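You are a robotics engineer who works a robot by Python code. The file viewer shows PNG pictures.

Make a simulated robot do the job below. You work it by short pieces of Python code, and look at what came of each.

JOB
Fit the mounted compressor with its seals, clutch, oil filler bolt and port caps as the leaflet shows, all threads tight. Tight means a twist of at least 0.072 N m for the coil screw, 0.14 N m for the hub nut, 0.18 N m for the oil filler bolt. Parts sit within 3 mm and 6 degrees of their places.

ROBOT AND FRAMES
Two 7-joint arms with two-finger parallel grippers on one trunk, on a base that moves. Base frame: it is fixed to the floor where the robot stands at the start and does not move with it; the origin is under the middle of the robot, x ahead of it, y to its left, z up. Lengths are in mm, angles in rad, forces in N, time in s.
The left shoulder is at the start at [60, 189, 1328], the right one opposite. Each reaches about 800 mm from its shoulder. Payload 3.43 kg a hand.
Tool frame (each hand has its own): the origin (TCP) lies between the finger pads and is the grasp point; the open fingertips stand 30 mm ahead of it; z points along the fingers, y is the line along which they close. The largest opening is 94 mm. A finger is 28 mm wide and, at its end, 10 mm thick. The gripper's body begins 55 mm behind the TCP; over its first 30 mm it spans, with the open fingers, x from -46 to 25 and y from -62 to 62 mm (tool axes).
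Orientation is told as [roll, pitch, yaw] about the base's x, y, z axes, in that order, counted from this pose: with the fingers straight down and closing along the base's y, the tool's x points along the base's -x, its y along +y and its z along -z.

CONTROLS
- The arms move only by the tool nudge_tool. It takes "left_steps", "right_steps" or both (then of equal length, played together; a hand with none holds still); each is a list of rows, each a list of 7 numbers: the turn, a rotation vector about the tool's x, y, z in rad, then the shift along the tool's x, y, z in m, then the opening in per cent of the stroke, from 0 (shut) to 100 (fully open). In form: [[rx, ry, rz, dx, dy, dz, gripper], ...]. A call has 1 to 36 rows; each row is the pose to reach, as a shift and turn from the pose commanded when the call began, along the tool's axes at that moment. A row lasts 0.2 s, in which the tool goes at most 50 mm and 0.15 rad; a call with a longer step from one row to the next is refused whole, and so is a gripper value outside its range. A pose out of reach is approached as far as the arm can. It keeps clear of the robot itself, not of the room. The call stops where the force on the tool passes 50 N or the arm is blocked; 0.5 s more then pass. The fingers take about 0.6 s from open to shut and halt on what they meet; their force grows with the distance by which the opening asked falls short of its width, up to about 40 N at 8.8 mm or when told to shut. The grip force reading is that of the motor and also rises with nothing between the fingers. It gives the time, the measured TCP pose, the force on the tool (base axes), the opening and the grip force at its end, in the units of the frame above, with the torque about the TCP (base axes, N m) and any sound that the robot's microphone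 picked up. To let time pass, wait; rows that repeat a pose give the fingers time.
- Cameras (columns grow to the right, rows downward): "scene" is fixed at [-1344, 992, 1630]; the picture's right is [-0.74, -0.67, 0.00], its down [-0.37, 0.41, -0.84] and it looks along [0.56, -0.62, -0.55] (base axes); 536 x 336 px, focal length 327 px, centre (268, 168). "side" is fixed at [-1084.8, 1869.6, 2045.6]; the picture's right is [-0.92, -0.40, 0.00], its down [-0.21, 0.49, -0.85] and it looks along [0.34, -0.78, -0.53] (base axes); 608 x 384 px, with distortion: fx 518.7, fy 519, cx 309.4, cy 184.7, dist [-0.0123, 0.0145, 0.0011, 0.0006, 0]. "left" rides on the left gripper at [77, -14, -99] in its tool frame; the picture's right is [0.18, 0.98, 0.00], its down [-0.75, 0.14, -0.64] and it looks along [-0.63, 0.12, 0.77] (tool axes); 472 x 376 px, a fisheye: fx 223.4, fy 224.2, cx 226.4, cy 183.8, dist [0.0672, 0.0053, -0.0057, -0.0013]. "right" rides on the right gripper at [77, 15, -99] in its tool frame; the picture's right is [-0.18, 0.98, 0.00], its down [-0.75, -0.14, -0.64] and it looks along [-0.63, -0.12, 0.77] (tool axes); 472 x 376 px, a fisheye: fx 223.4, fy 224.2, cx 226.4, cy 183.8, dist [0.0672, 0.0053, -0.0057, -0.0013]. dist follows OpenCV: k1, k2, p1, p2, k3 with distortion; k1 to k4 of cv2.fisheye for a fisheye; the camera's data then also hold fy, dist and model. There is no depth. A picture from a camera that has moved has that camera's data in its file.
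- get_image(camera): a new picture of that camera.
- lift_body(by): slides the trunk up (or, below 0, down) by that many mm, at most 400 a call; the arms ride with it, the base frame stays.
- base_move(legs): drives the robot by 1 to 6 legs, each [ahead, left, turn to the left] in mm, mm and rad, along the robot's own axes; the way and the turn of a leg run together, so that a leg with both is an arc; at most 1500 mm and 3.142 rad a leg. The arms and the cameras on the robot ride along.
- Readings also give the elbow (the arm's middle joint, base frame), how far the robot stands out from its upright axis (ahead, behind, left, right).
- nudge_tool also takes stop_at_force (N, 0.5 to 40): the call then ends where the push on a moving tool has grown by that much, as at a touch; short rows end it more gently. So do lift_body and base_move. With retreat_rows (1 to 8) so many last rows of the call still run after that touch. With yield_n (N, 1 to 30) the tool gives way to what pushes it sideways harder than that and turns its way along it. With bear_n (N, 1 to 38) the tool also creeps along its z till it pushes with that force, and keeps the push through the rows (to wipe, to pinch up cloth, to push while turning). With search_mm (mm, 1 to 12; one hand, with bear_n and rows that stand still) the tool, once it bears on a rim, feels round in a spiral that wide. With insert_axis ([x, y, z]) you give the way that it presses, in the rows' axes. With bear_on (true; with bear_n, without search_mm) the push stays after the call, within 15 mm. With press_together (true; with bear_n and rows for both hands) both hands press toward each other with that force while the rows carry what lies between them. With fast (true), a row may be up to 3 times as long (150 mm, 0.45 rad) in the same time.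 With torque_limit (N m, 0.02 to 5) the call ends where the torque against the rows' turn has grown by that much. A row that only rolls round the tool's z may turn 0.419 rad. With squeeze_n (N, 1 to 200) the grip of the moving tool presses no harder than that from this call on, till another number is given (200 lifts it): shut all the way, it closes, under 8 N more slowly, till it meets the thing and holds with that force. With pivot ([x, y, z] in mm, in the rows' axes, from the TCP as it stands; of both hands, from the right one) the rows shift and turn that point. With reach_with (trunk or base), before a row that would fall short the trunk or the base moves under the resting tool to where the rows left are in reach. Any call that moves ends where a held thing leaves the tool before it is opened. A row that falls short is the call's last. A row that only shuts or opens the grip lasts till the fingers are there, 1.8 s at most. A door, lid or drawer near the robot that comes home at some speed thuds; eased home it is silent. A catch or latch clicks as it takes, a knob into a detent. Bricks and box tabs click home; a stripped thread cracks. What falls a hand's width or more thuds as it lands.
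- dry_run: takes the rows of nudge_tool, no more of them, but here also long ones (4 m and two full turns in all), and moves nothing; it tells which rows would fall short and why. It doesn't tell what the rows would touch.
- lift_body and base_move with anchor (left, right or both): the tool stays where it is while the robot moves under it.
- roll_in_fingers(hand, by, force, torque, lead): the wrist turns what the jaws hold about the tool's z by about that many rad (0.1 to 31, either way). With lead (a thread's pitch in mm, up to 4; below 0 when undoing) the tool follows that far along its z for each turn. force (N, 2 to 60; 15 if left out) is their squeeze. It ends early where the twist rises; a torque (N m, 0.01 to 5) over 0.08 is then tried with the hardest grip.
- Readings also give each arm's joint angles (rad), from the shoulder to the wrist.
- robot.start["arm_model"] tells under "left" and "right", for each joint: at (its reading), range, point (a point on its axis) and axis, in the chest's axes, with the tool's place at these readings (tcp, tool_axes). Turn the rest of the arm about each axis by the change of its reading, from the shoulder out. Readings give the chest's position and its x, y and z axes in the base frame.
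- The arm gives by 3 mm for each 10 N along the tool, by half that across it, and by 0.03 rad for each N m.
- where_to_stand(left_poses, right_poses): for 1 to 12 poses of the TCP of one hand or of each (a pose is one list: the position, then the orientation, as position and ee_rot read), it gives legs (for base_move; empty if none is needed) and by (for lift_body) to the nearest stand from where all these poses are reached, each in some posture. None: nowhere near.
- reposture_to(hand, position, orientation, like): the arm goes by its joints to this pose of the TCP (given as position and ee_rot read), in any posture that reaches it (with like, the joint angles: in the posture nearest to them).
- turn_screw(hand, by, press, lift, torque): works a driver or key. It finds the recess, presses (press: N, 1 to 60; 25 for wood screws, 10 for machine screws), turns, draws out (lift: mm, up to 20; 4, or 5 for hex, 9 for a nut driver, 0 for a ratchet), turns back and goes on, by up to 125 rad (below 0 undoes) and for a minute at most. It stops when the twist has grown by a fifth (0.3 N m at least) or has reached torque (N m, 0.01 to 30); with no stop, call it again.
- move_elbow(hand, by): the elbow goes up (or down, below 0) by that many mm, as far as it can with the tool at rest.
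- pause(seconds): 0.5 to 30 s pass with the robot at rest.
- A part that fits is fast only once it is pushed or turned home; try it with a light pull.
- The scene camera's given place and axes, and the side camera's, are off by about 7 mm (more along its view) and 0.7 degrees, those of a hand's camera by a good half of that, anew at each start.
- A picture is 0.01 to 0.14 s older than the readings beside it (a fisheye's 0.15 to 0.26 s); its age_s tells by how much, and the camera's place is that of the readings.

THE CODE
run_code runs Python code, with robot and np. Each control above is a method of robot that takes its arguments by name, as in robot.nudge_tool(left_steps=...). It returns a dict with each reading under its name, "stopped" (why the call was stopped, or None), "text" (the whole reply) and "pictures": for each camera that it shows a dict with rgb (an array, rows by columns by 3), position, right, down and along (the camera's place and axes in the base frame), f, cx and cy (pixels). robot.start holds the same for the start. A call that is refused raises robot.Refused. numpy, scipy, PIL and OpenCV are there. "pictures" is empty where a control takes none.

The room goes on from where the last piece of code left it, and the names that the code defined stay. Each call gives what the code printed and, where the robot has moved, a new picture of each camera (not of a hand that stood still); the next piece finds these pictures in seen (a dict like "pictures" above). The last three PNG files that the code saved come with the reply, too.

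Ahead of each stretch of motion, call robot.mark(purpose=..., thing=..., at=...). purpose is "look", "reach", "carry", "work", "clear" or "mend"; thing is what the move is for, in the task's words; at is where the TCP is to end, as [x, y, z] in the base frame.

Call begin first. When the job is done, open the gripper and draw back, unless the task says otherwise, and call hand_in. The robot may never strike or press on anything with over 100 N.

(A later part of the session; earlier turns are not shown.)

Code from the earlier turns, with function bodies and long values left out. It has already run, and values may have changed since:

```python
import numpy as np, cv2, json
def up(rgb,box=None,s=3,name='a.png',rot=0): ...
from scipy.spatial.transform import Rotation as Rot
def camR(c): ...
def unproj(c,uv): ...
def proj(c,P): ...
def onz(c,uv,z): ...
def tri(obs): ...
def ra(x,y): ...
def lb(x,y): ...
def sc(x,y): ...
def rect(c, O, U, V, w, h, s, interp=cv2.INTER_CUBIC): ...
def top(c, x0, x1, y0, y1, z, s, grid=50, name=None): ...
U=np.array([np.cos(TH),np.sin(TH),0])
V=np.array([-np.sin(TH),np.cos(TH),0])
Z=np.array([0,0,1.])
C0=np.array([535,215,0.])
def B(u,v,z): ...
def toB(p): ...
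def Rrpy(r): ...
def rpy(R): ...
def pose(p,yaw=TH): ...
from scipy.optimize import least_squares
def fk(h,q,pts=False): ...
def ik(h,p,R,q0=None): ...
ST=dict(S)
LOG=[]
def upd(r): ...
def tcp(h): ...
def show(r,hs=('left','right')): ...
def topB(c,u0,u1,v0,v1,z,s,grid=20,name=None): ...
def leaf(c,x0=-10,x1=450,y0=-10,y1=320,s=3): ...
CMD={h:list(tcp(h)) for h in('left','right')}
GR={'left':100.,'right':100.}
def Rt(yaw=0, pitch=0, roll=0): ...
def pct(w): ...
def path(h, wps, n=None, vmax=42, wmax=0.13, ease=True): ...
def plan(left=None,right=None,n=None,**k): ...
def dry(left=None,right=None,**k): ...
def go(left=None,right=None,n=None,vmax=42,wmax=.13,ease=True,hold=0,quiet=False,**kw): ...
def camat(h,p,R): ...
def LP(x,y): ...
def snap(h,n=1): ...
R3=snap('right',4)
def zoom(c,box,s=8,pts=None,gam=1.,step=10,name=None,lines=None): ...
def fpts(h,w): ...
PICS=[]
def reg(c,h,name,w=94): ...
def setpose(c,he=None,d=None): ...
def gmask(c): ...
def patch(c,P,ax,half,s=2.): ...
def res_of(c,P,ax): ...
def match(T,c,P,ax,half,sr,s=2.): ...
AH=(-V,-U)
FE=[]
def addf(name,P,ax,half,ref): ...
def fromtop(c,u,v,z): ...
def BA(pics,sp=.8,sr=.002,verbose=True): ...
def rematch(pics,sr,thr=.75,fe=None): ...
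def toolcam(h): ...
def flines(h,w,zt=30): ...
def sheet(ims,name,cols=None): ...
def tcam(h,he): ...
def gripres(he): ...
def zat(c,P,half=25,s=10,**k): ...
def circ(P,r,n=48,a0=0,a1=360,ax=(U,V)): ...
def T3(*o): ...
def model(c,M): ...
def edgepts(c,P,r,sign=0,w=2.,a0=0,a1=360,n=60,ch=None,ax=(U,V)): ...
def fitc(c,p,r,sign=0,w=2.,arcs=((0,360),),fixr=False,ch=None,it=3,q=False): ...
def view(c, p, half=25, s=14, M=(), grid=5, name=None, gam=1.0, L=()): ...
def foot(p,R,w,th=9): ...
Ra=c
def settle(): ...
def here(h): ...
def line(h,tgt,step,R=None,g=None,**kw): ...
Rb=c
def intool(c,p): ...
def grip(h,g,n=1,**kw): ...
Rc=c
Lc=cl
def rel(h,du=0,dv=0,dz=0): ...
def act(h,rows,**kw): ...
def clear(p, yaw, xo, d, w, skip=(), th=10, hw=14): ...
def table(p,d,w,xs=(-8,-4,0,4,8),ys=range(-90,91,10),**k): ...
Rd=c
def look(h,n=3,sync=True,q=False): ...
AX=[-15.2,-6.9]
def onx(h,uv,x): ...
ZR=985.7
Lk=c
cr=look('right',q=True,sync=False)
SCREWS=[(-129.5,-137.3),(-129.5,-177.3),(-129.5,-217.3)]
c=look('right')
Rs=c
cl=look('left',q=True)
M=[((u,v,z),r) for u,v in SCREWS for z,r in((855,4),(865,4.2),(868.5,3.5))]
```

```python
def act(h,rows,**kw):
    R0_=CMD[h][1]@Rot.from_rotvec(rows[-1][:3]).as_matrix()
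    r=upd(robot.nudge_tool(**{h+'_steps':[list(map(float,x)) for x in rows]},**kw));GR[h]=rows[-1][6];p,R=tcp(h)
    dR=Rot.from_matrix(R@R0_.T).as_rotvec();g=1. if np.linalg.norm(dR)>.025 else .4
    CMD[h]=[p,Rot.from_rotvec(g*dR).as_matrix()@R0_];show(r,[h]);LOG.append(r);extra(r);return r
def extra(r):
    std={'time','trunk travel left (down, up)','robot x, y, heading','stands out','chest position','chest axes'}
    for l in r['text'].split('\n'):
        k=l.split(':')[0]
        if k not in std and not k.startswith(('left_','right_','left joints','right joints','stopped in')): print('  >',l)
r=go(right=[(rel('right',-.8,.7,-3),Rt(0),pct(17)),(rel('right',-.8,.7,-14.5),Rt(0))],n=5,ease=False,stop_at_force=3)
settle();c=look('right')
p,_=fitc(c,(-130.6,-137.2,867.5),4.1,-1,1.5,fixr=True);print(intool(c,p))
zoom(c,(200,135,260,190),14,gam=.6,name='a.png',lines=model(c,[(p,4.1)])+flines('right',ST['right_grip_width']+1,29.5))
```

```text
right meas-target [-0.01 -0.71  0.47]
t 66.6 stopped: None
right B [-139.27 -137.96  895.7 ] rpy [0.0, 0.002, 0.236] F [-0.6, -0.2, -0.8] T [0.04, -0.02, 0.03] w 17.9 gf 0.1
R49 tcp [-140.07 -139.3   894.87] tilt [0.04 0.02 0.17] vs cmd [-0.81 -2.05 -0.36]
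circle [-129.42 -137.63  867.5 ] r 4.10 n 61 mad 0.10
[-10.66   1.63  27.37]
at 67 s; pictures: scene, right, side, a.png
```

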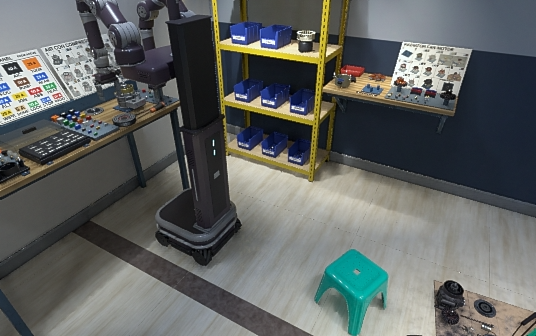

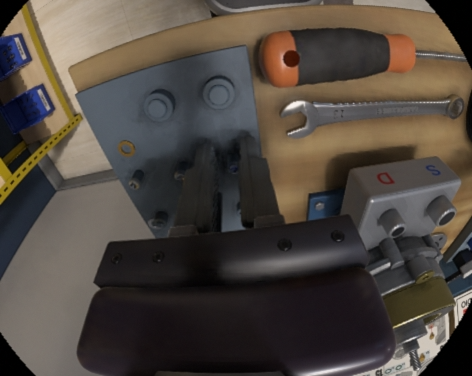

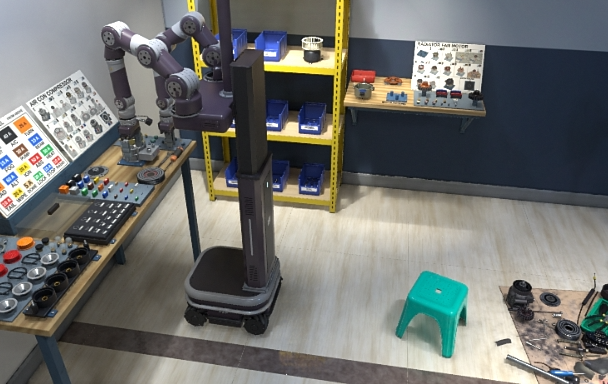

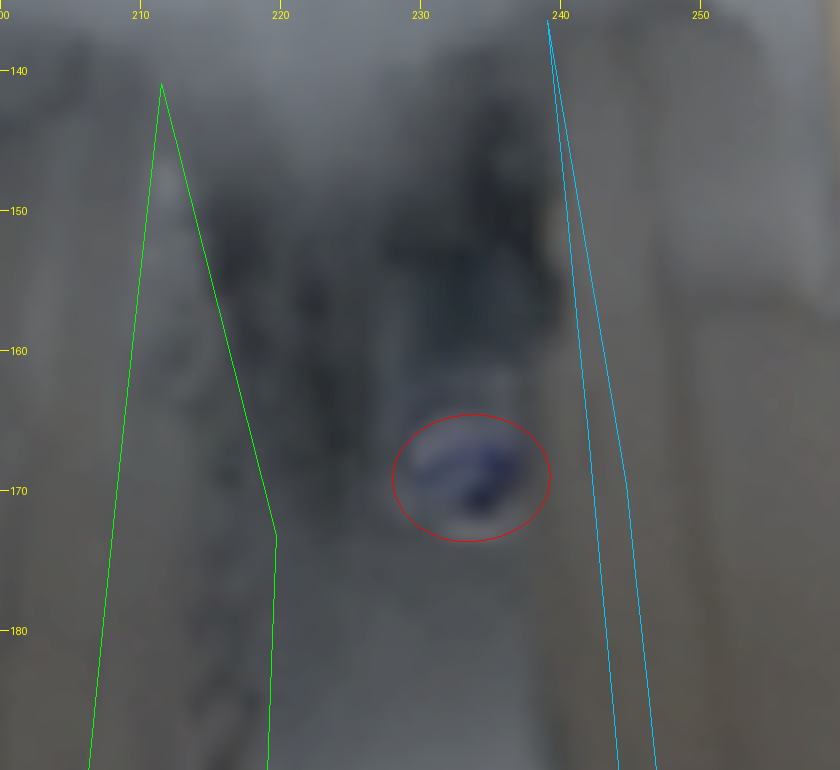

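```python
r=go(right=[(rel('right',1.1,1.1,-.5),None,pct(13))],n=1,quiet=True)
r=grip('right',0,squeeze_n=20)
robot.mark(purpose='carry',thing='coil screw',at=B(-80.5,-7.4,988).tolist())
r=go(right=[(rel('right',0,0,18),None)],n=4,ease=False)
settle();c=look('right')
zoom(c,(200,135,260,190),14,gam=.6,name='a.png',lines=flines('right',ST['right_grip_width']+1,29.5))
```

```text
t 68.5 stopped: None
right B [-139.21 -135.51  894.6 ] rpy [0.001, 0.003, 0.236] F [-1.2, 1.5, 0.4] T [0.02, 0.03, -0.02] w 8.2 gf 28.2
right meas-target [-0.69  2.08  0.63]
t 69.8 stopped: None
right B [-139.66 -136.12  913.  ] rpy [0.0, 0.003, 0.236] F [-1.1, 0.2, 0.2] T [0.0, -0.01, 0.03] w 8.1 gf 26.2
R50 tcp [-139.51 -136.63  911.65] tilt [-0.    0.18  0.22] vs cmd [-0.54  1.57 -0.72]
at 70 s; pictures: scene, right, side, a.png
```

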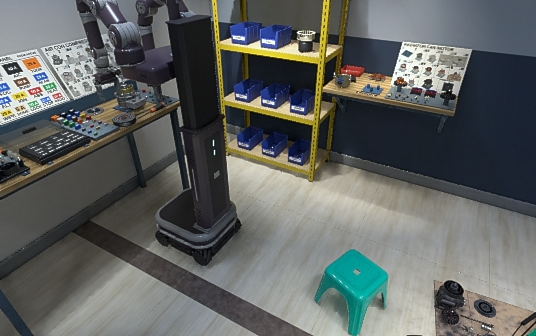

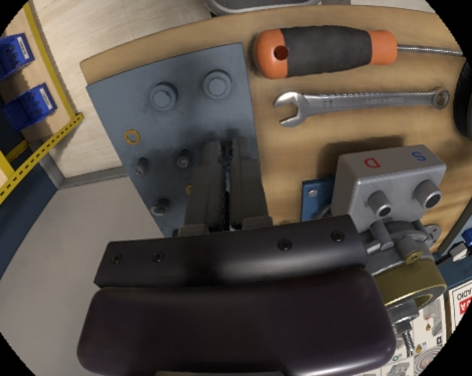

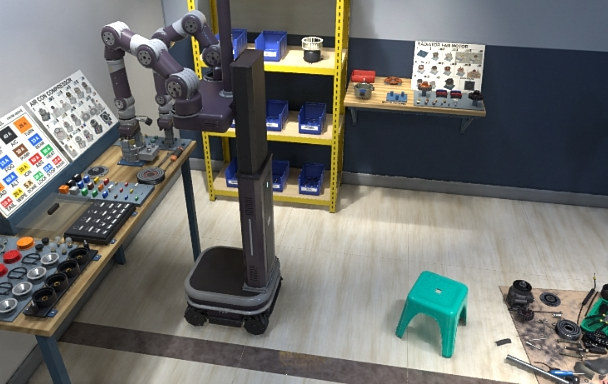

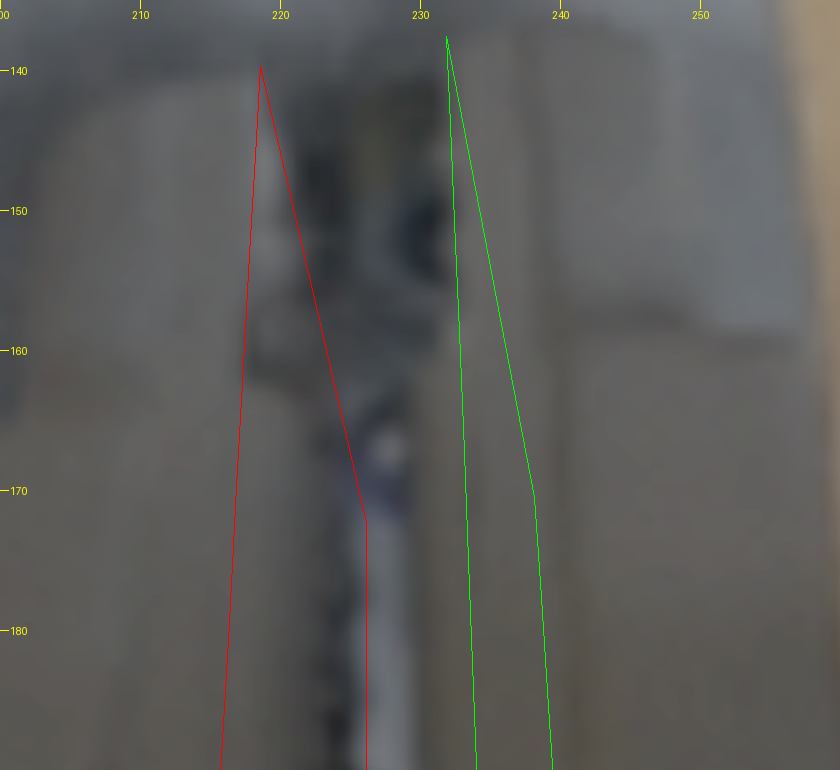

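```python
ALL=[Ra,Rb,Rc,Lc,Rd,Lk,Rs,cr,cl]
_look=look
def look(h,**k):
    c=_look(h,**k);ALL.append(c);return c
LUG={'F':np.array([-71.8,-7.3]),'L':np.array([4.1,46.4]),'R':np.array([4.4,-60.1])}
def hold_at(uv,z,R,off):  # TCP pose that puts tool-frame point off (x,y) over uv
    return B(uv[0],uv[1],z)-R@np.array([off[0],off[1],0])
pt=hold_at(LUG['F'],1012,Rt(0),(-9,0))
r=go(right=[(B(-128,-120,985),Rt(0)),(pt+Z*22-V*25-U*8,Rt(0)),(pt+Z*10,Rt(0)),(pt,Rt(0))],vmax=34)
settle();c=look('right');cl=look('left',q=True,sync=False)
zoom(c,(130,20,330,220),5,gam=.7,name='a.png',lines=model(c,[((*LUG['F'],949.3),3),((*AX,973.3),46.9),((*AX,973.3),34.9)]))
zat(cl,B(*LUG['F'],965),40,10,gam=.7,name='b.png')
```

```text
right meas-target [2.11 0.01 2.3 ]
t 72.5 stopped: None
right B [ -78.69   -7.29 1014.3 ] rpy [0.001, 0.003, 0.226] F [0.3, 0.7, 0.5] T [-0.01, 0.01, 0.04] w 8.1 gf 27.0
R51 tcp [ -79.42   -8.23 1013.36] tilt [ 0.13  0.15 -0.4 ] vs cmd [ 1.38 -0.93  1.36]
at 73 s; pictures: scene, right, side, a.png, b.png
```

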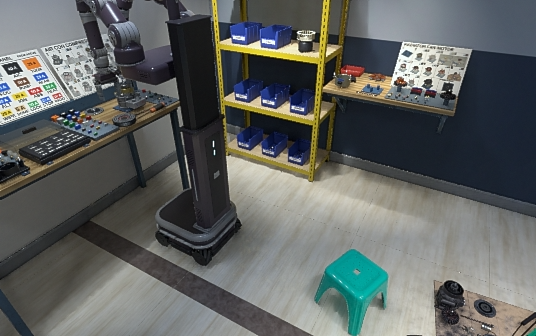

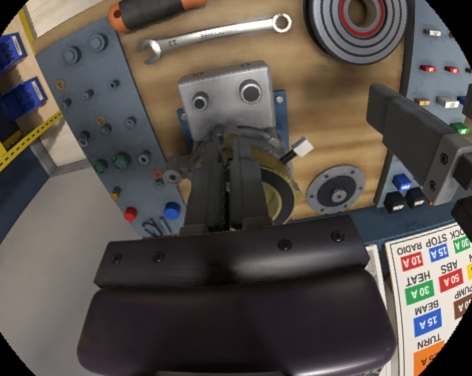

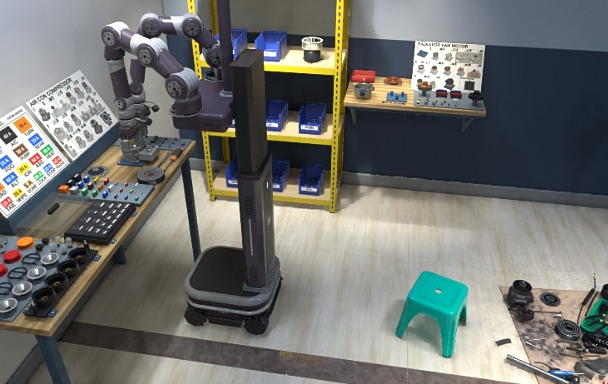

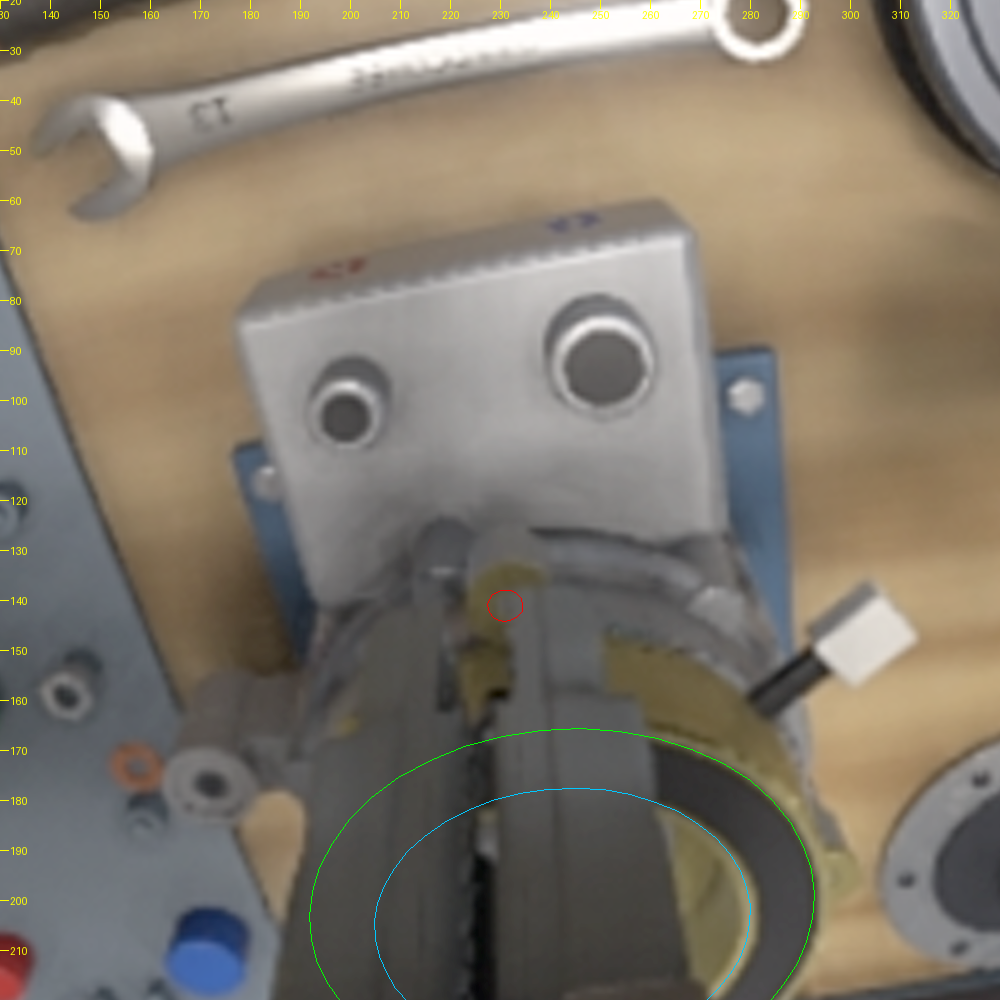

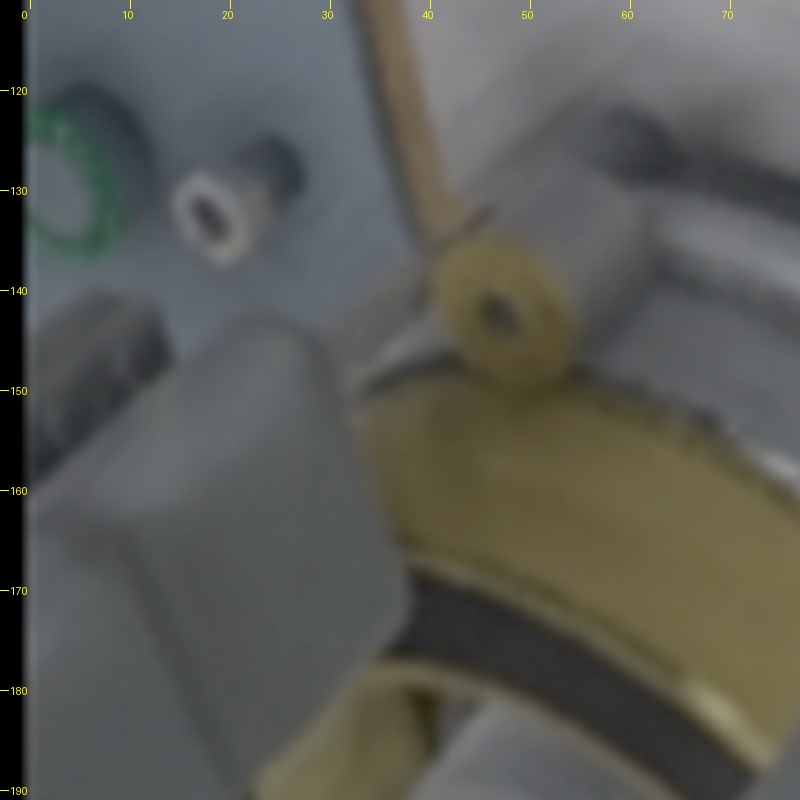

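```python
GREEN=[-.5,1,-.5];ORANGE=[1,0,-1];BLUE=[-1,0,1];RED=[1,-.5,-.5]
CF={'portL':[(-101.6,17,924),6.7,1,None],'portR':[(-101.4,-31.7,923.5),4.3,1,None],'oil':[(-15.5,-89,914),4,1,None],
'psL':[(-67.6,52.1,858.4),3.8,-1,None],'psR':[(-67.1,-65.9,858),3.8,-1,None],'spring':[(-157,59.5,852),7,1,None],
'lugF':[(-71.7,-7.4,947.3),3,1,None],'lugL':[(4,46.3,947.3),3,1,None],'lugR':[(4.4,-60,947.3),3,1,None],
'tabF':[(-71.8,-7.3,949.3),7,-1,ORANGE],'tabL':[(4,46.3,949.3),7,-1,ORANGE],'tabR':[(4.4,-60,949.3),7,-1,ORANGE],
'hubboss':[(105.4,144.9,865.5),4.2,1,None],'hubdark':[(105.4,144.9,854.8),35.5,1,None],'pred':[(-164,150.1,871),26.3,-1,RED],
'cu':[(12,-134.5,856.5),8,-1,ORANGE],'sh1':[(-155,-217,856),7,-1,ORANGE],'sh2':[(-88.8,-181.3,856),7,-1,ORANGE],'oL':[(-25,-177,865),12.3,-1,GREEN],'oS':[(-24.5,-216.5,865),10,-1,GREEN],'nut':[(-25.5,-137,870.5),4,1,None],
'coil':[(-15.2,-6.9,973.3),34.9,-1,ORANGE],'d1':[(-183,-137.5,865),6.5,0,None],'d2':[(-183,-177.5,865),6.5,0,None]}
CF={k:dict(name='c_'+k,P=B(*v[0]),r=v[1],sign=v[2],ch=v[3],obs={},t0=-1,t1=1e9,rs=[]) for k,v in CF.items()}
for k in('lugF','lugL','lugR'): CF[k]['t1']=40
for k in('tabF','tabL','tabR','coil'): CF[k]['t0']=46
def cobs(c,f,w=2.5):
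    if not f['t0']<=c.get('n',0)<=f['t1']: return None
    if 'mask' not in c: c['mask']=gmask(c)
    P=f['P'].copy();r=f['r']
    if res_of(c,P,AH)*r<2.0: return None
    uv=proj(c,circ(P,r+1,24))
    if (uv<1).any() or (uv[:,0]>470).any() or (uv[:,1]>374).any() or (c['mask'][uv[:,1].astype(int),uv[:,0].astype(int)]>0).mean()<.85: return None
    try:
        for i in range(4):
            Q,g=edgepts(c,P,r,f['sign'],w if i<2 else 1.2,n=48,ch=f['ch'])
            if len(Q)<20: return None
            Q=Q[g>.3*np.percentile(g,75)];q=Q[:,:2]-P[:2]
            s=least_squares(lambda x:np.r_[np.hypot(q[:,0]-x[0],q[:,1]-x[1])-x[2],(x[2]-f['r'])*.5],[0,0,r],loss='cauchy',f_scale=.25);P[:2]+=s.x[:2];r=s.x[2]
    except Exception: return None
    good=(abs(s.fun[:-1])<.35).sum()
    if good<30 or abs(r-f['r'])>.9 or np.linalg.norm(P-f['P'])>5: return None
    return proj(c,P)[0],r,P
def observe(c,w=2.5):
    for k,f in CF.items():
        f['obs'].pop(c['name'],None);o=cobs(c,f,w)
        if o: f['obs'][c['name']]=o[0];f['rs'].append(o[1])
ST_=[x for x in {id(x):x for x in ALL}.values()]
PP=PICS+ST_
FEold=FE[:]
for it in range(2):
    for f in CF.values(): f['rs']=[]
    for x in PP: observe(x)
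    FE[:]=[f for f in FEold if f['name'].startswith('lf') or f['name'] in('hubh1','hubh2','hubh3','hubh4','plug','tab')]+list(CF.values())
    BA(PP,sp=.8,verbose=it==1)
    for f in CF.values():
        if len(f['rs'])>1: f['r']=float(np.median(f['rs']))
for k,f in CF.items(): print(k,len(f['obs']),toB(f['P']),round(f['r'],2))
```

```text
left [-0.33  3.25  4.35] [-1.22  4.41 -6.88] sd [0.52 0.27 0.89] [1.47 1.89 1.44]
right [ 8.38 -0.96 -5.08] [ 0.26 -1.   -2.48] sd [0.56 0.3  0.93] [1.42 1.72 1.31]
L0 15 med px 0.06 [-0.28  0.3   0.03] [ 0.47  0.58 -0.07]
L1 11 med px 0.03 [ 0.32  0.62 -0.05] [0.24 0.17 1.67]
L2 8 med px 0.01 [-0.94 -0.19  0.07] [-0.37  0.17 -0.27]
L3 11 med px 0.04 [ 0.38 -0.05 -0.15] [ 0.73 -0.85 -0.89]
R0 15 med px 0.04 [-0.07 -0.72  0.17] [-0.45 -0.43 -0.98]
R1 7 med px 0.08 [ 0.91  1.02 -0.05] [ 1.9  -1.09  0.21]
R2 6 med px 0.02 [ 0.1  -0.47 -0.3 ] [-0.33 -0.04 -0.13]
R3 9 med px 0.04 [-0.67  0.14  0.43] [0.05 0.41 0.61]
R12 2 med px 0.02 [-0.27  0.43 -0.21] [ 0.23 -0.07 -0.59]
R13 2 med px 0.01 [ 0.55 -0.15  0.04] [-0.04 -0.05  0.21]
R14 8 med px 0.04 [-0.4   0.68  0.29] [ 0.    0.31 -0.82]
L15 5 med px 0.04 [-0.87 -0.65 -0.77] [-0.23  1.23 -0.08]
R26 3 med px 0.02 [ 0.35 -0.45  0.26] [ 0.2  -0.08 -0.57]
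L38 1 med px 0.02 [0.53 0.05 0.18] [-0.13 -0.16  0.44]
R47 4 med px 0.03 [ 0.38  0.   -0.57] [-0.59 -0.07  0.17]
R46 6 med px 0.03 [-0.36  0.35 -0.21] [0.36 0.68 0.26]
L48 5 med px 0.02 [ 0.23 -0.4   0.03] [-0.27 -0.19  0.04]
R51 8 med px 0.03 [ 0.09 -0.2   0.61] [ 0.21 -0.36  0.15]
L52 5 med px 0.03 [ 0.04 -0.3   0.22] [-0.33 -0.03 -0.17]
left [-0.29  3.25  4.4 ] [-1.34  3.87 -6.84] sd [0.52 0.26 0.88] [1.45 1.84 1.42]
right [ 8.41 -1.02 -5.08] [-0.15 -1.07 -2.65] sd [0.56 0.29 0.93] [1.39 1.66 1.29]
portL 14 [-101.89   16.21  923.85] 7.25
portR 12 [-101.54  -30.88  923.85] 4.72
oil 1 [-15.5 -89.  914. ] 4
psL 4 [-69.07  52.54 859.31] 3.93
psR 3 [-68.49 -65.77 860.55] 4.36
spring 9 [-156.19   63.88  857.69] 7.12
lugF 1 [-72.22  -6.74 948.52] 2.45
lugL 1 [  4.   46.3 947.3] 3
lugR 0 [  4.4 -60.  947.3] 3
tabF 0 [-71.8  -7.3 949.3] 7
tabL 0 [  4.   46.3 949.3] 7
tabR 0 [  4.4 -60.  949.3] 7
hubboss 1 [105.4 144.9 865.5] 4.2
hubdark 8 [104.07 144.78 855.71] 35.96
pred 5 [-165.06  150.98  870.95] 26.95
cu 4 [  11.34 -133.61  855.99] 8.08
sh1 7 [-156.15 -217.47  855.49] 7.57
sh2 5 [ -90.41 -181.39  855.79] 7.56
oL 0 [ -25. -177.  865.] 12.3
oS 3 [ -25.16 -216.64  866.56] 10.87
nut 3 [ -25.78 -136.52  870.87] 3.95
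coil 0 [-15.2  -6.9 973.3] 34.9
d1 1 [-183.  -137.5  865. ] 6.5
d2 0 [-186.03 -174.99  872.98] 6.5
at 73 s; pictures: none, as the robot has not moved
```

```python
fitc(Rc,(-72,-7,947.3),3,1,1.5);fitc(Rc,(3.6,46.7,947.3),3,1,1.5);fitc(Rc,(-15.3,-6.7,ZR),16.5,-1,1.5,arcs=((90,230),),fixr=True)
crr=[x for x in ST_ if x['name']=='R46'][0]
print('tabF',T3((crr,(399.3,130.5)),(cl,(47.2,142.5))))
print('tabR',toB(onz(crr,(336.6,201.8),949.3)),toB(onz(crr,(334.8,200.7),947.3)),toB(onz(crr,(397.8,129.5),947.3)))
print('oil',T3((c,(172,176.8)),(Rc,proj(Rc,B(-26,-69.5,947.5))[0])))
fitc(c,(-71.8,-7.3,949.3),7,-1,2,arcs=((120,240),),fixr=True,ch=ORANGE)
fitc(c,(*AX,973.3),34.9,-1,2,arcs=((60,140),),fixr=True,ch=ORANGE)
print('tcp',toB(c['tp']),'screw tip',toB(c['tp']+c['tR']@[-9,0,38.5]),proj(c,c['tp']+c['tR']@[-9,0,38.5]))
zoom(c,(210,125,250,175),16,gam=.6,name='a.png',lines=[proj(c,circ(c['tp']+c['tR']@[-9,0,z],r)) for z,r in((38.5,2.4),(29.5,4.2))]+model(c,[((*LUG['F'],949.3),7)]))
```

```text
circle [-72.2   -6.98 947.3 ] r 3.17 n 72 mad 0.09
circle [  3.69  46.98 947.3 ] r 3.00 n 72 mad 0.09
circle [-15.73  -6.24 985.7 ] r 16.50 n 28 mad 0.01
tabF (array([-72.3 ,  -6.31, 950.48]), [0.34, 0.34])
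tabR [[  4.96 -57.75 949.3 ]] [[  5.05 -59.02 947.3 ]] [[-71.91  -5.68 947.3 ]]
oil (array([-13.95, -90.62, 906.77]), [0.47, 0.47])
circle [-73.22  -6.06 949.3 ] r 7.00 n 24 mad 0.17
circle [-13.53  -5.71 973.3 ] r 34.90 n 16 mad 0.07
tcp [ -79.39   -8.44 1013.97] screw tip [-70.47  -8.41 975.45] [[230.79 159.22]]
at 73 s; pictures: a.png
```

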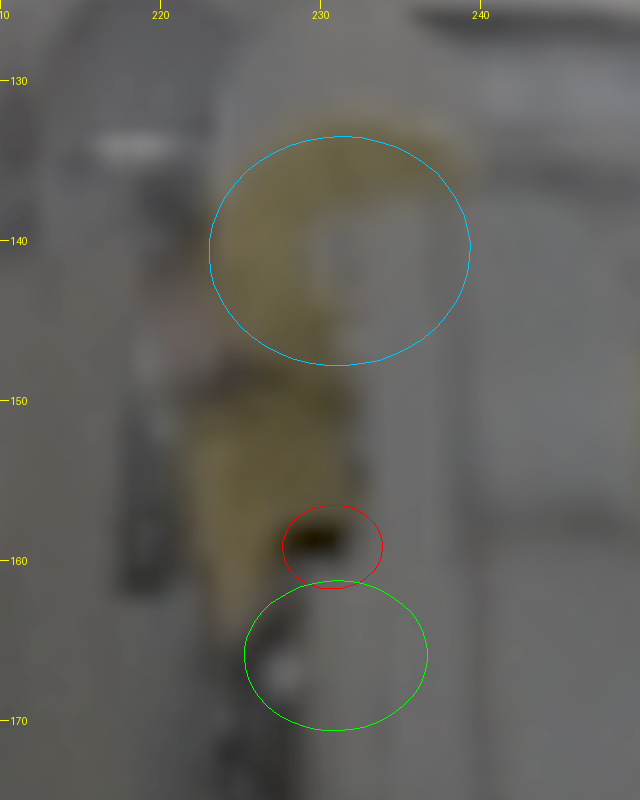

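```python
LUG={'F':np.array([-72.25,-6.6]),'L':np.array([3.7,46.9]),'R':np.array([4.2,-59.6])};AX=[-15.5,-6.4]
CF['oil'].update(P=B(-14.5,-90.3,907),r=4.);CF['coil']['P']=B(*AX,973.5)
for k in'FLR': CF['tab'+k]['P']=B(*LUG[k],949.5)
def loc(c,sync=True,q=False,keys=None):
    for it in range(2):
        O=[(k,cobs(c,f)) for k,f in CF.items() if len(f['obs'])>=3 and (keys is None or k in keys)];O=[(k,o) for k,o in O if o]
        if len(O)<2: print('loc: too few',[k for k,o in O]);return c
        PW=np.array([CF[k]['P'] for k,o in O]);uv=np.array([o[0] for k,o in O])
        def f(d):
            setpose(c,None,d);e=((proj(c,PW)-uv)/.25).ravel();return np.r_[np.sign(e)*np.sqrt(4*np.log1p(e*e/4)),d/np.r_[[.8]*3,[.0015]*3]]
        s=least_squares(f,c['d'],x_scale=np.r_[[1]*3,[.002]*3],diff_step=None);c['d']=s.x;setpose(c)
    if sync: CMD[c['h']][0]=c['tp'].copy()
    if not q: print('loc',[k for k,o in O],'d',toB(C0+c['d'][:3]),'px %.2f'%np.median(abs(proj(c,PW)-uv)),'tcp',toB(c['tp']))
    return c
CMD['right'][0]=c['tp'].copy()
r=go(right=[(rel('right',-1.5,1.4,-3),Rt(0)),(rel('right',-1.5,1.4,-22.5),Rt(0))],n=6,ease=False,stop_at_force=3)
settle();c=loc(look('right'));cl=look('left',q=True,sync=False)
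print('screw tip - hole',toB(c['tp']+c['tR']@[-9.2,0,38.2])-[*LUG['F'],949.5])
sheet([zoom(c,(210,135,250,180),14,gam=.6,lines=[proj(c,circ(c['tp']+c['tR']@[-9.2,0,z],r)) for z,r in((38.2,2.4),)]+model(c,[((*LUG['F'],949.5),7)])),zat(cl,B(*LUG['F'],955),25,12,gam=.7)],'a.png')
```

```text
right meas-target [ 0.69  2.06 -1.17]
t 74.8 stopped: None
right B [-80.2   -4.98 990.3 ] rpy [0.001, 0.002, 0.233] F [0.6, -0.1, -0.6] T [-0.02, -0.02, 0.0] w 8.1 gf 26.8
R53 tcp [-79.51  -6.67 988.65] tilt [0.04 0.18 0.14] vs cmd [ 1.38  0.37 -2.82]
loc ['portL', 'portR', 'psL', 'spring', 'sh1', 'sh2', 'nut'] d [-0.84  0.36  0.44] px 0.07 tcp [-80.35  -6.31 989.08]
screw tip - hole [0.96 0.35 1.35]
at 75 s; pictures: scene, right, side, a.png
```

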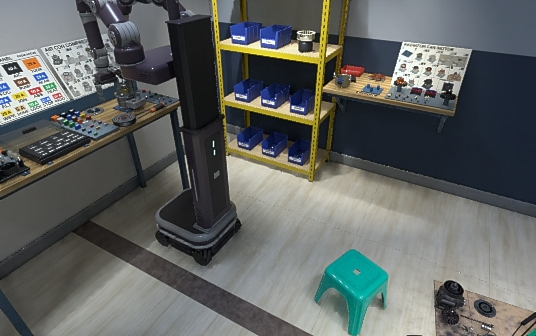

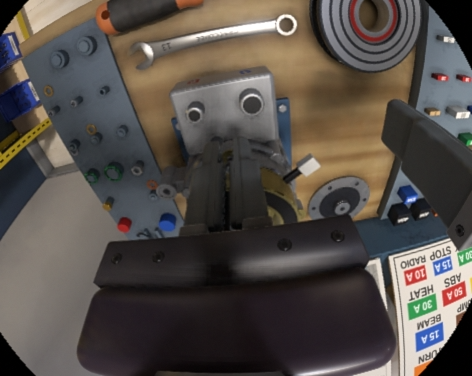

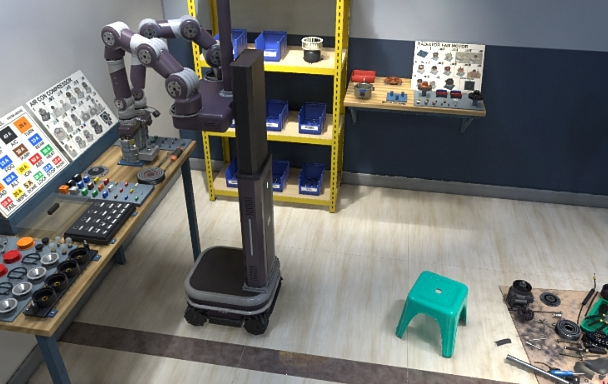

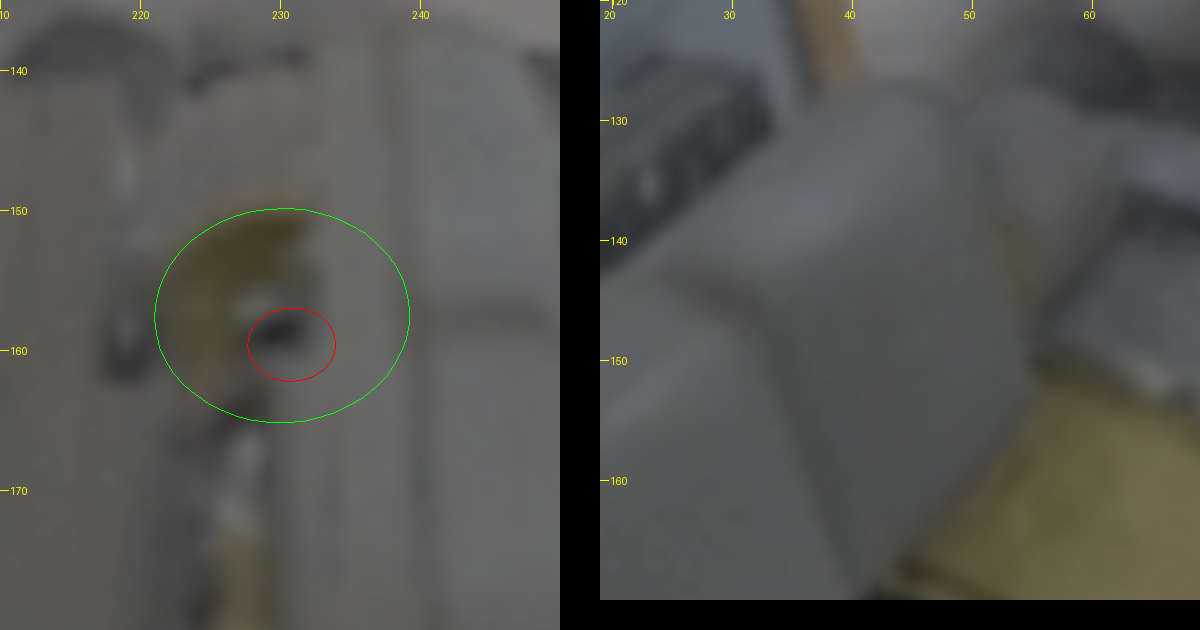

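```python
r=go(right=[(rel('right',-.8,-.2,-.2),None),(rel('right',-.8,-.2,-9),None)],n=7,ease=False,stop_at_force=3)
settle();c=loc(look('right'))
print('screw tip - hole',toB(c['tp']+c['tR']@[-9.2,0,38.2])-[*LUG['F'],949.5])
zoom(c,(210,135,250,180),14,gam=.6,name='a.png',lines=[proj(c,circ(c['tp']+c['tR']@[-9.2,0,z],r)) for z,r in((38.2,2.4),)]+model(c,[((*LUG['F'],949.5),7)]))
```

```text
t 77.0 stopped: stopped in row 6 (right hand): the force on the tool changed by as much as was asked; the commanded pose now lies on the row's line, as far along as the tool got
right B [-79.95  -5.25 986.6 ] rpy [0.002, 0.002, 0.233] F [0.1, 0.1, -0.5] T [0.01, -0.02, 0.0] w 8.1 gf 26.7
R55 tcp [-80.25  -8.16 986.17] tilt [0.07 0.16 0.17] vs cmd [-0.3  -2.91 -0.43]
loc ['portL', 'portR', 'psL', 'spring', 'sh1', 'sh2', 'nut'] d [-0.08  1.16  0.63] px 0.02 tcp [-80.33  -6.99 986.8 ]
screw tip - hole [ 1.   -0.31 -0.93]
at 78 s; pictures: scene, side, a.png
```

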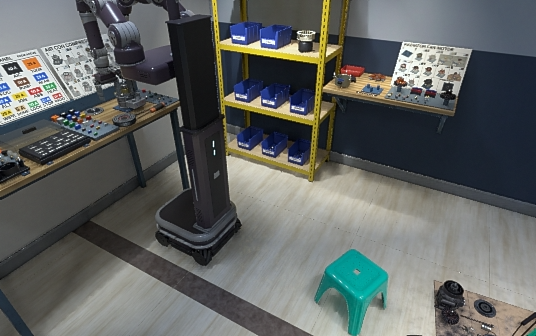

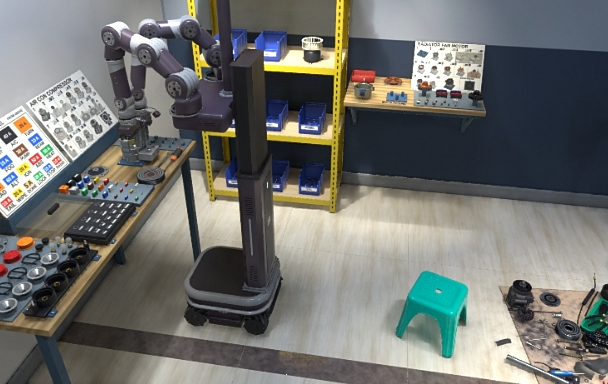

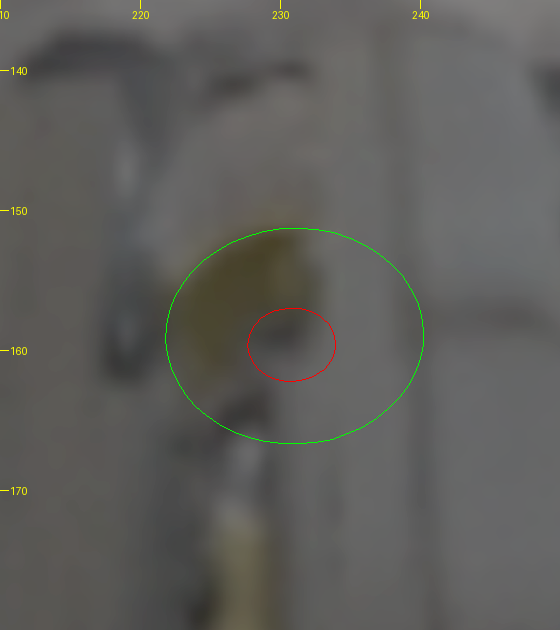

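```python
robot.mark(purpose='work',thing='coil screw',at=rel('right',-1,0,-3).tolist())
r=act('right',[[0,0,0,0,0,0,0]]*3,bear_n=6,search_mm=2,squeeze_n=35)
settle();c=loc(look('right'))
print('screw tip - hole',toB(c['tp']+c['tR']@[-9.2,0,38.2])-[*LUG['F'],949.5])
zoom(c,(210,135,250,180),14,gam=.6,name='a.png',lines=[proj(c,circ(c['tp']+c['tR']@[-9.2,0,z],r)) for z,r in((38.2,2.4),)]+model(c,[((*LUG['F'],949.5),7)]))
```

```text
t 83.2 stopped: stopped in row 3 (right hand): it sank and bears again, or is held from two sides; the commanded pose is now the measured one
right B [-78.47  -5.08 982.2 ] rpy [0.013, 0.001, 0.234] F [-2.3, 2.1, -0.6] T [0.09, 0.05, 0.03] w 8.0 gf 31.8
  > the right tool went since the first touch: [1.9, 0.9, -3.9]
R56 tcp [-79.21  -5.17 982.79] tilt [0.59 0.2  0.16] vs cmd [-0.73 -0.09  0.59]
loc ['portL', 'portR', 'psL', 'spring', 'cu', 'sh1', 'sh2', 'nut'] d [ 0.16 -1.45 -0.06] px 0.06 tcp [-79.05  -6.62 982.73]
screw tip - hole [ 2.27  0.4  -5.  ]
at 84 s; pictures: scene, right, side, a.png
```

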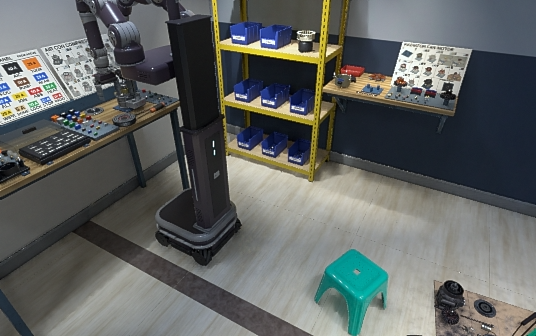

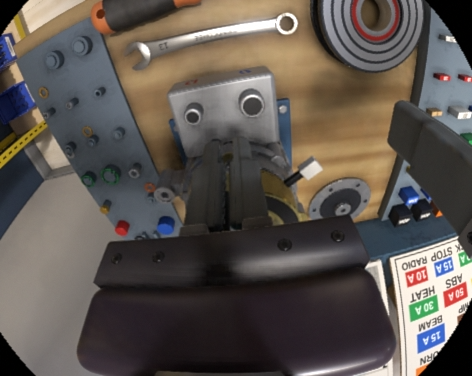

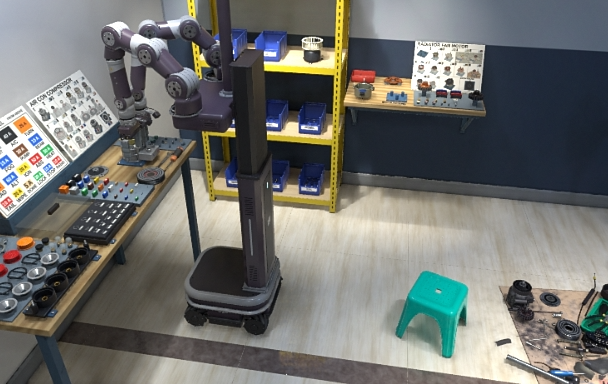

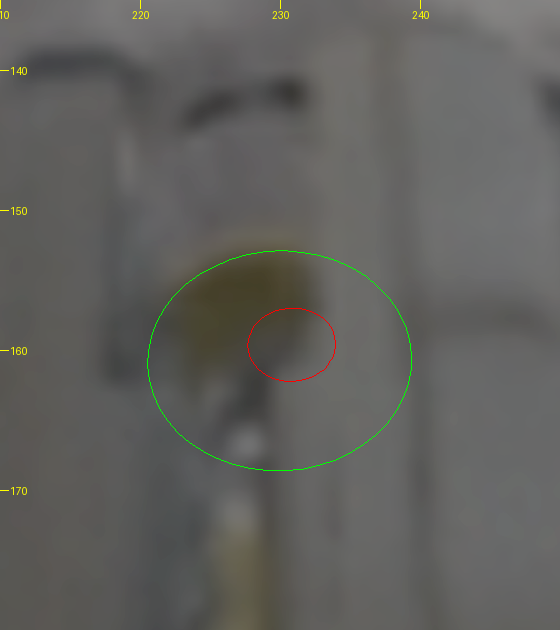

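```python
def enh(c,box,s=16,lo=1,hi=99,**k):
    x0,y0,x1,y1=[int(b) for b in box];a=c['rgb'][y0:y1,x0:x1].astype(float);l,h_=np.percentile(a,[lo,hi])
    cc=dict(c,rgb=np.clip((c['rgb']-l)/(h_-l)*235+10,0,255).astype(np.uint8));return zoom(cc,box,s,**k)
c8=reg(snap('right',10),'right','tmp',8)
Rr=[x for x in ALL if x['name'] in('R51','R53','R55')]+[c8]
sheet([enh(x,(216,145,240,178),16,step=5) for x in Rr],'a.png')
cl=look('left',q=True,sync=False)
u_,v_=proj(cl,B(*LUG['F'],955))[0];enh(cl,(u_-25,v_-25,u_+25,v_+25),14,name='b.png',lines=model(cl,[((*LUG['F'],949.5),7)]))
```

```text
at 84 s; pictures: a.png, b.png
```

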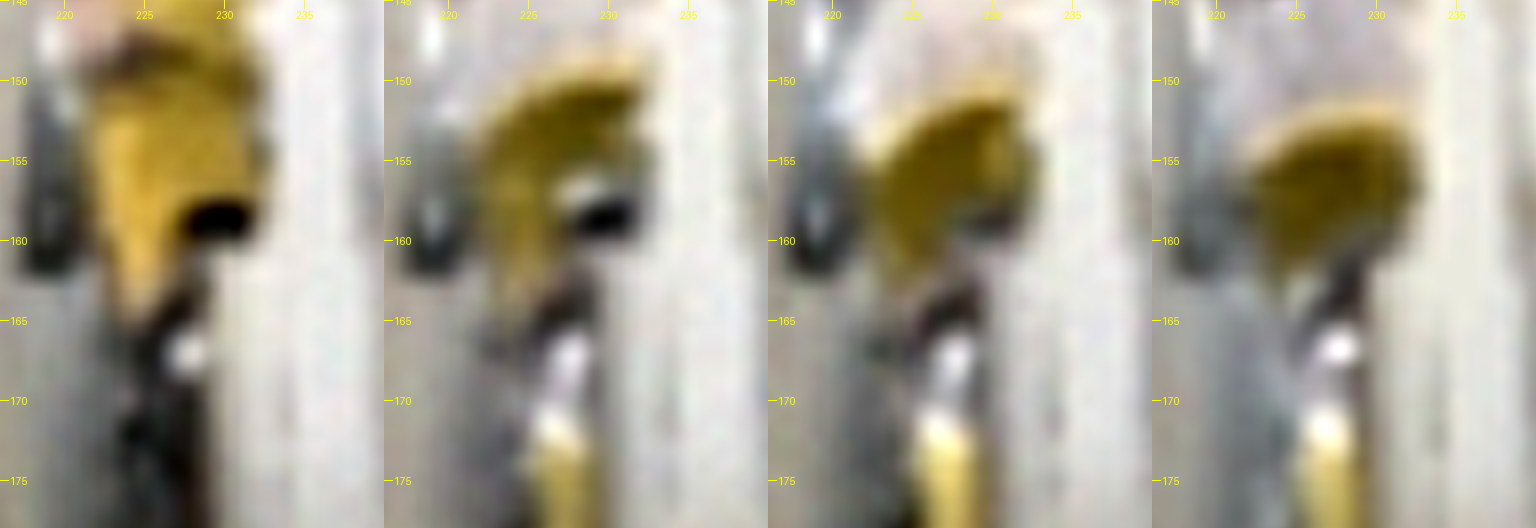

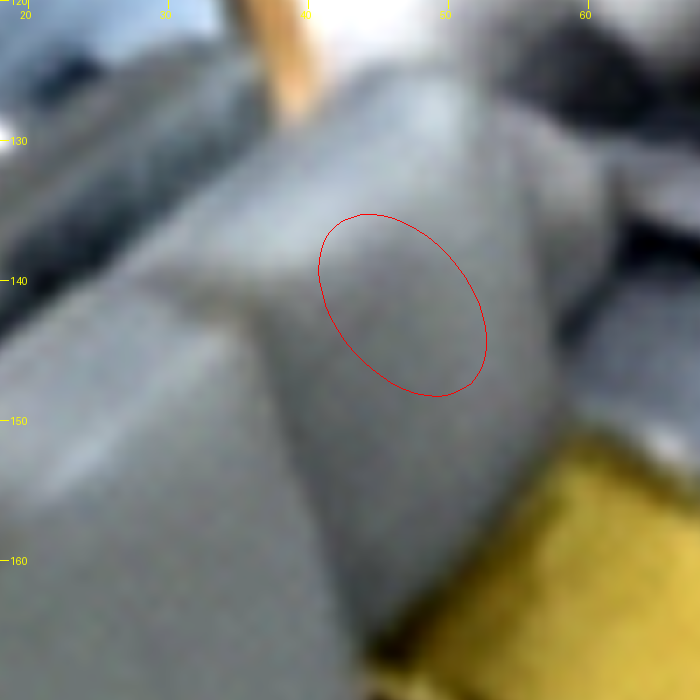

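```python
robot.mark(purpose='clear',thing='coil screw',at=rel('right',-4,0,30).tolist())
r=act('right',[[0,0,0,0,0,0,pct(16)],[0,0,0,.001,0,-.008,pct(18)],[0,0,0,.003,0,-.02,pct(20)],[0,0,0,.004,0,-.03,pct(20)]])
settle();c=loc(look('right'));cl=look('left',q=True,sync=False)
u_,v_=proj(cl,B(*LUG['F'],955))[0]
M=[((*LUG['F'],949.5),7),((*LUG['F'],956.5),4.2)]
sheet([enh(c,(210,125,250,170),14,lines=model(c,M)),enh(cl,(u_-20,v_-20,u_+20,v_+25),14,lines=model(cl,M))],'a.png')
```

```text
t 85.6 stopped: None
right B [ -81.52   -5.8  1013.3 ] rpy [0.013, 0.001, 0.234] F [-0.6, -0.1, 1.1] T [0.01, 0.05, -0.02] w 20.1 gf 0.0
R58 tcp [ -83.9    -7.27 1013.35] tilt [0.58 0.37 0.06] vs cmd [-2.38 -1.46  0.05]
loc ['portL', 'portR', 'psL', 'psR', 'spring', 'hubdark', 'sh1', 'sh2', 'nut'] d [ 1.33 -0.43  0.16] px 0.05 tcp [ -82.57   -7.69 1013.51]
at 86 s; pictures: scene, right, side, a.png
```

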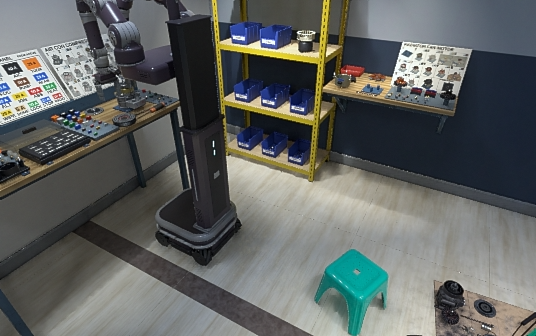

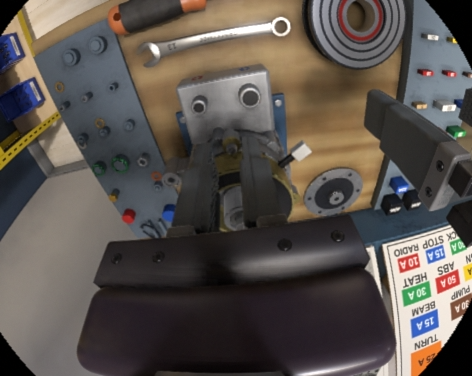

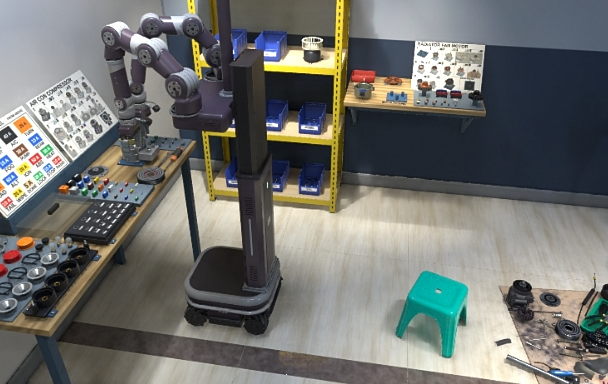

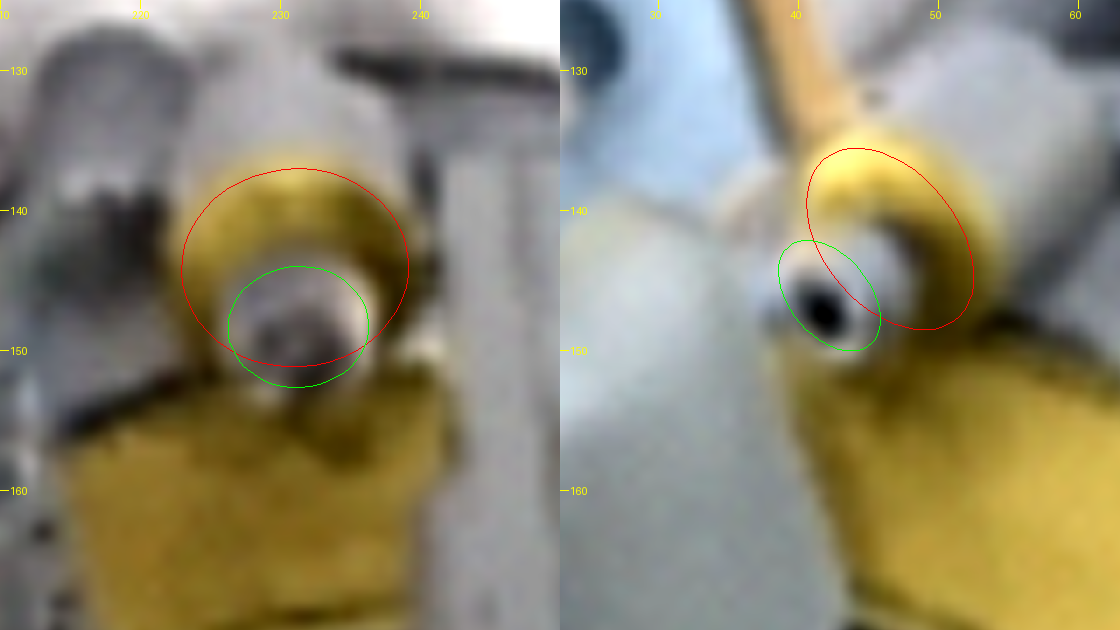

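```python
SCREWS=[(-130.6,-137.2),(-130.6,-177.4),(-130.6,-217.4)]
def screw_meas(c,k):
    p,_=fitc(c,(*SCREWS[k],867.8),4.2,-1,2.2,fixr=True);t=intool(c,p);print('screw in tool',t);return p,t
Rp=Rt(55);pt=hold_at(SCREWS[1],910,Rp,(-9,0))
robot.mark(purpose='reach',thing='coil screw',at=(pt-Z*15).tolist())
r=go(right=[(B(-105,-90,1008),Rt(25)),(pt+Z*45+V*8,Rt(52)),(pt+Z*15,Rp),(pt,Rp)],vmax=36)
settle();c=loc(look('right'));p,t=screw_meas(c,1)
enh(c,(195,125,265,185),12,name='a.png',lines=model(c,[(p,4.2)])+flines('right',ST['right_grip_width']+1,29.5))
```

```text
right meas-target [ 2.02 -0.22  0.2 ]
t 88.3 stopped: None
right B [-133.74 -184.99  910.2 ] rpy [-0.001, -0.006, 1.188] F [0.5, 0.5, -0.2] T [-0.02, -0.02, 0.02] w 20.1 gf 0.0
R60 tcp [-133.38 -186.88  910.15] tilt [-0.05 -0.25 54.7 ] vs cmd [ 2.39 -2.11  0.15]
loc: too few ['sh1']
circle [-130.07 -175.22  867.8 ] r 4.20 n 55 mad 0.06
screw in tool [-11.24   4.07  42.4 ]
at 89 s; pictures: scene, right, side, a.png
```

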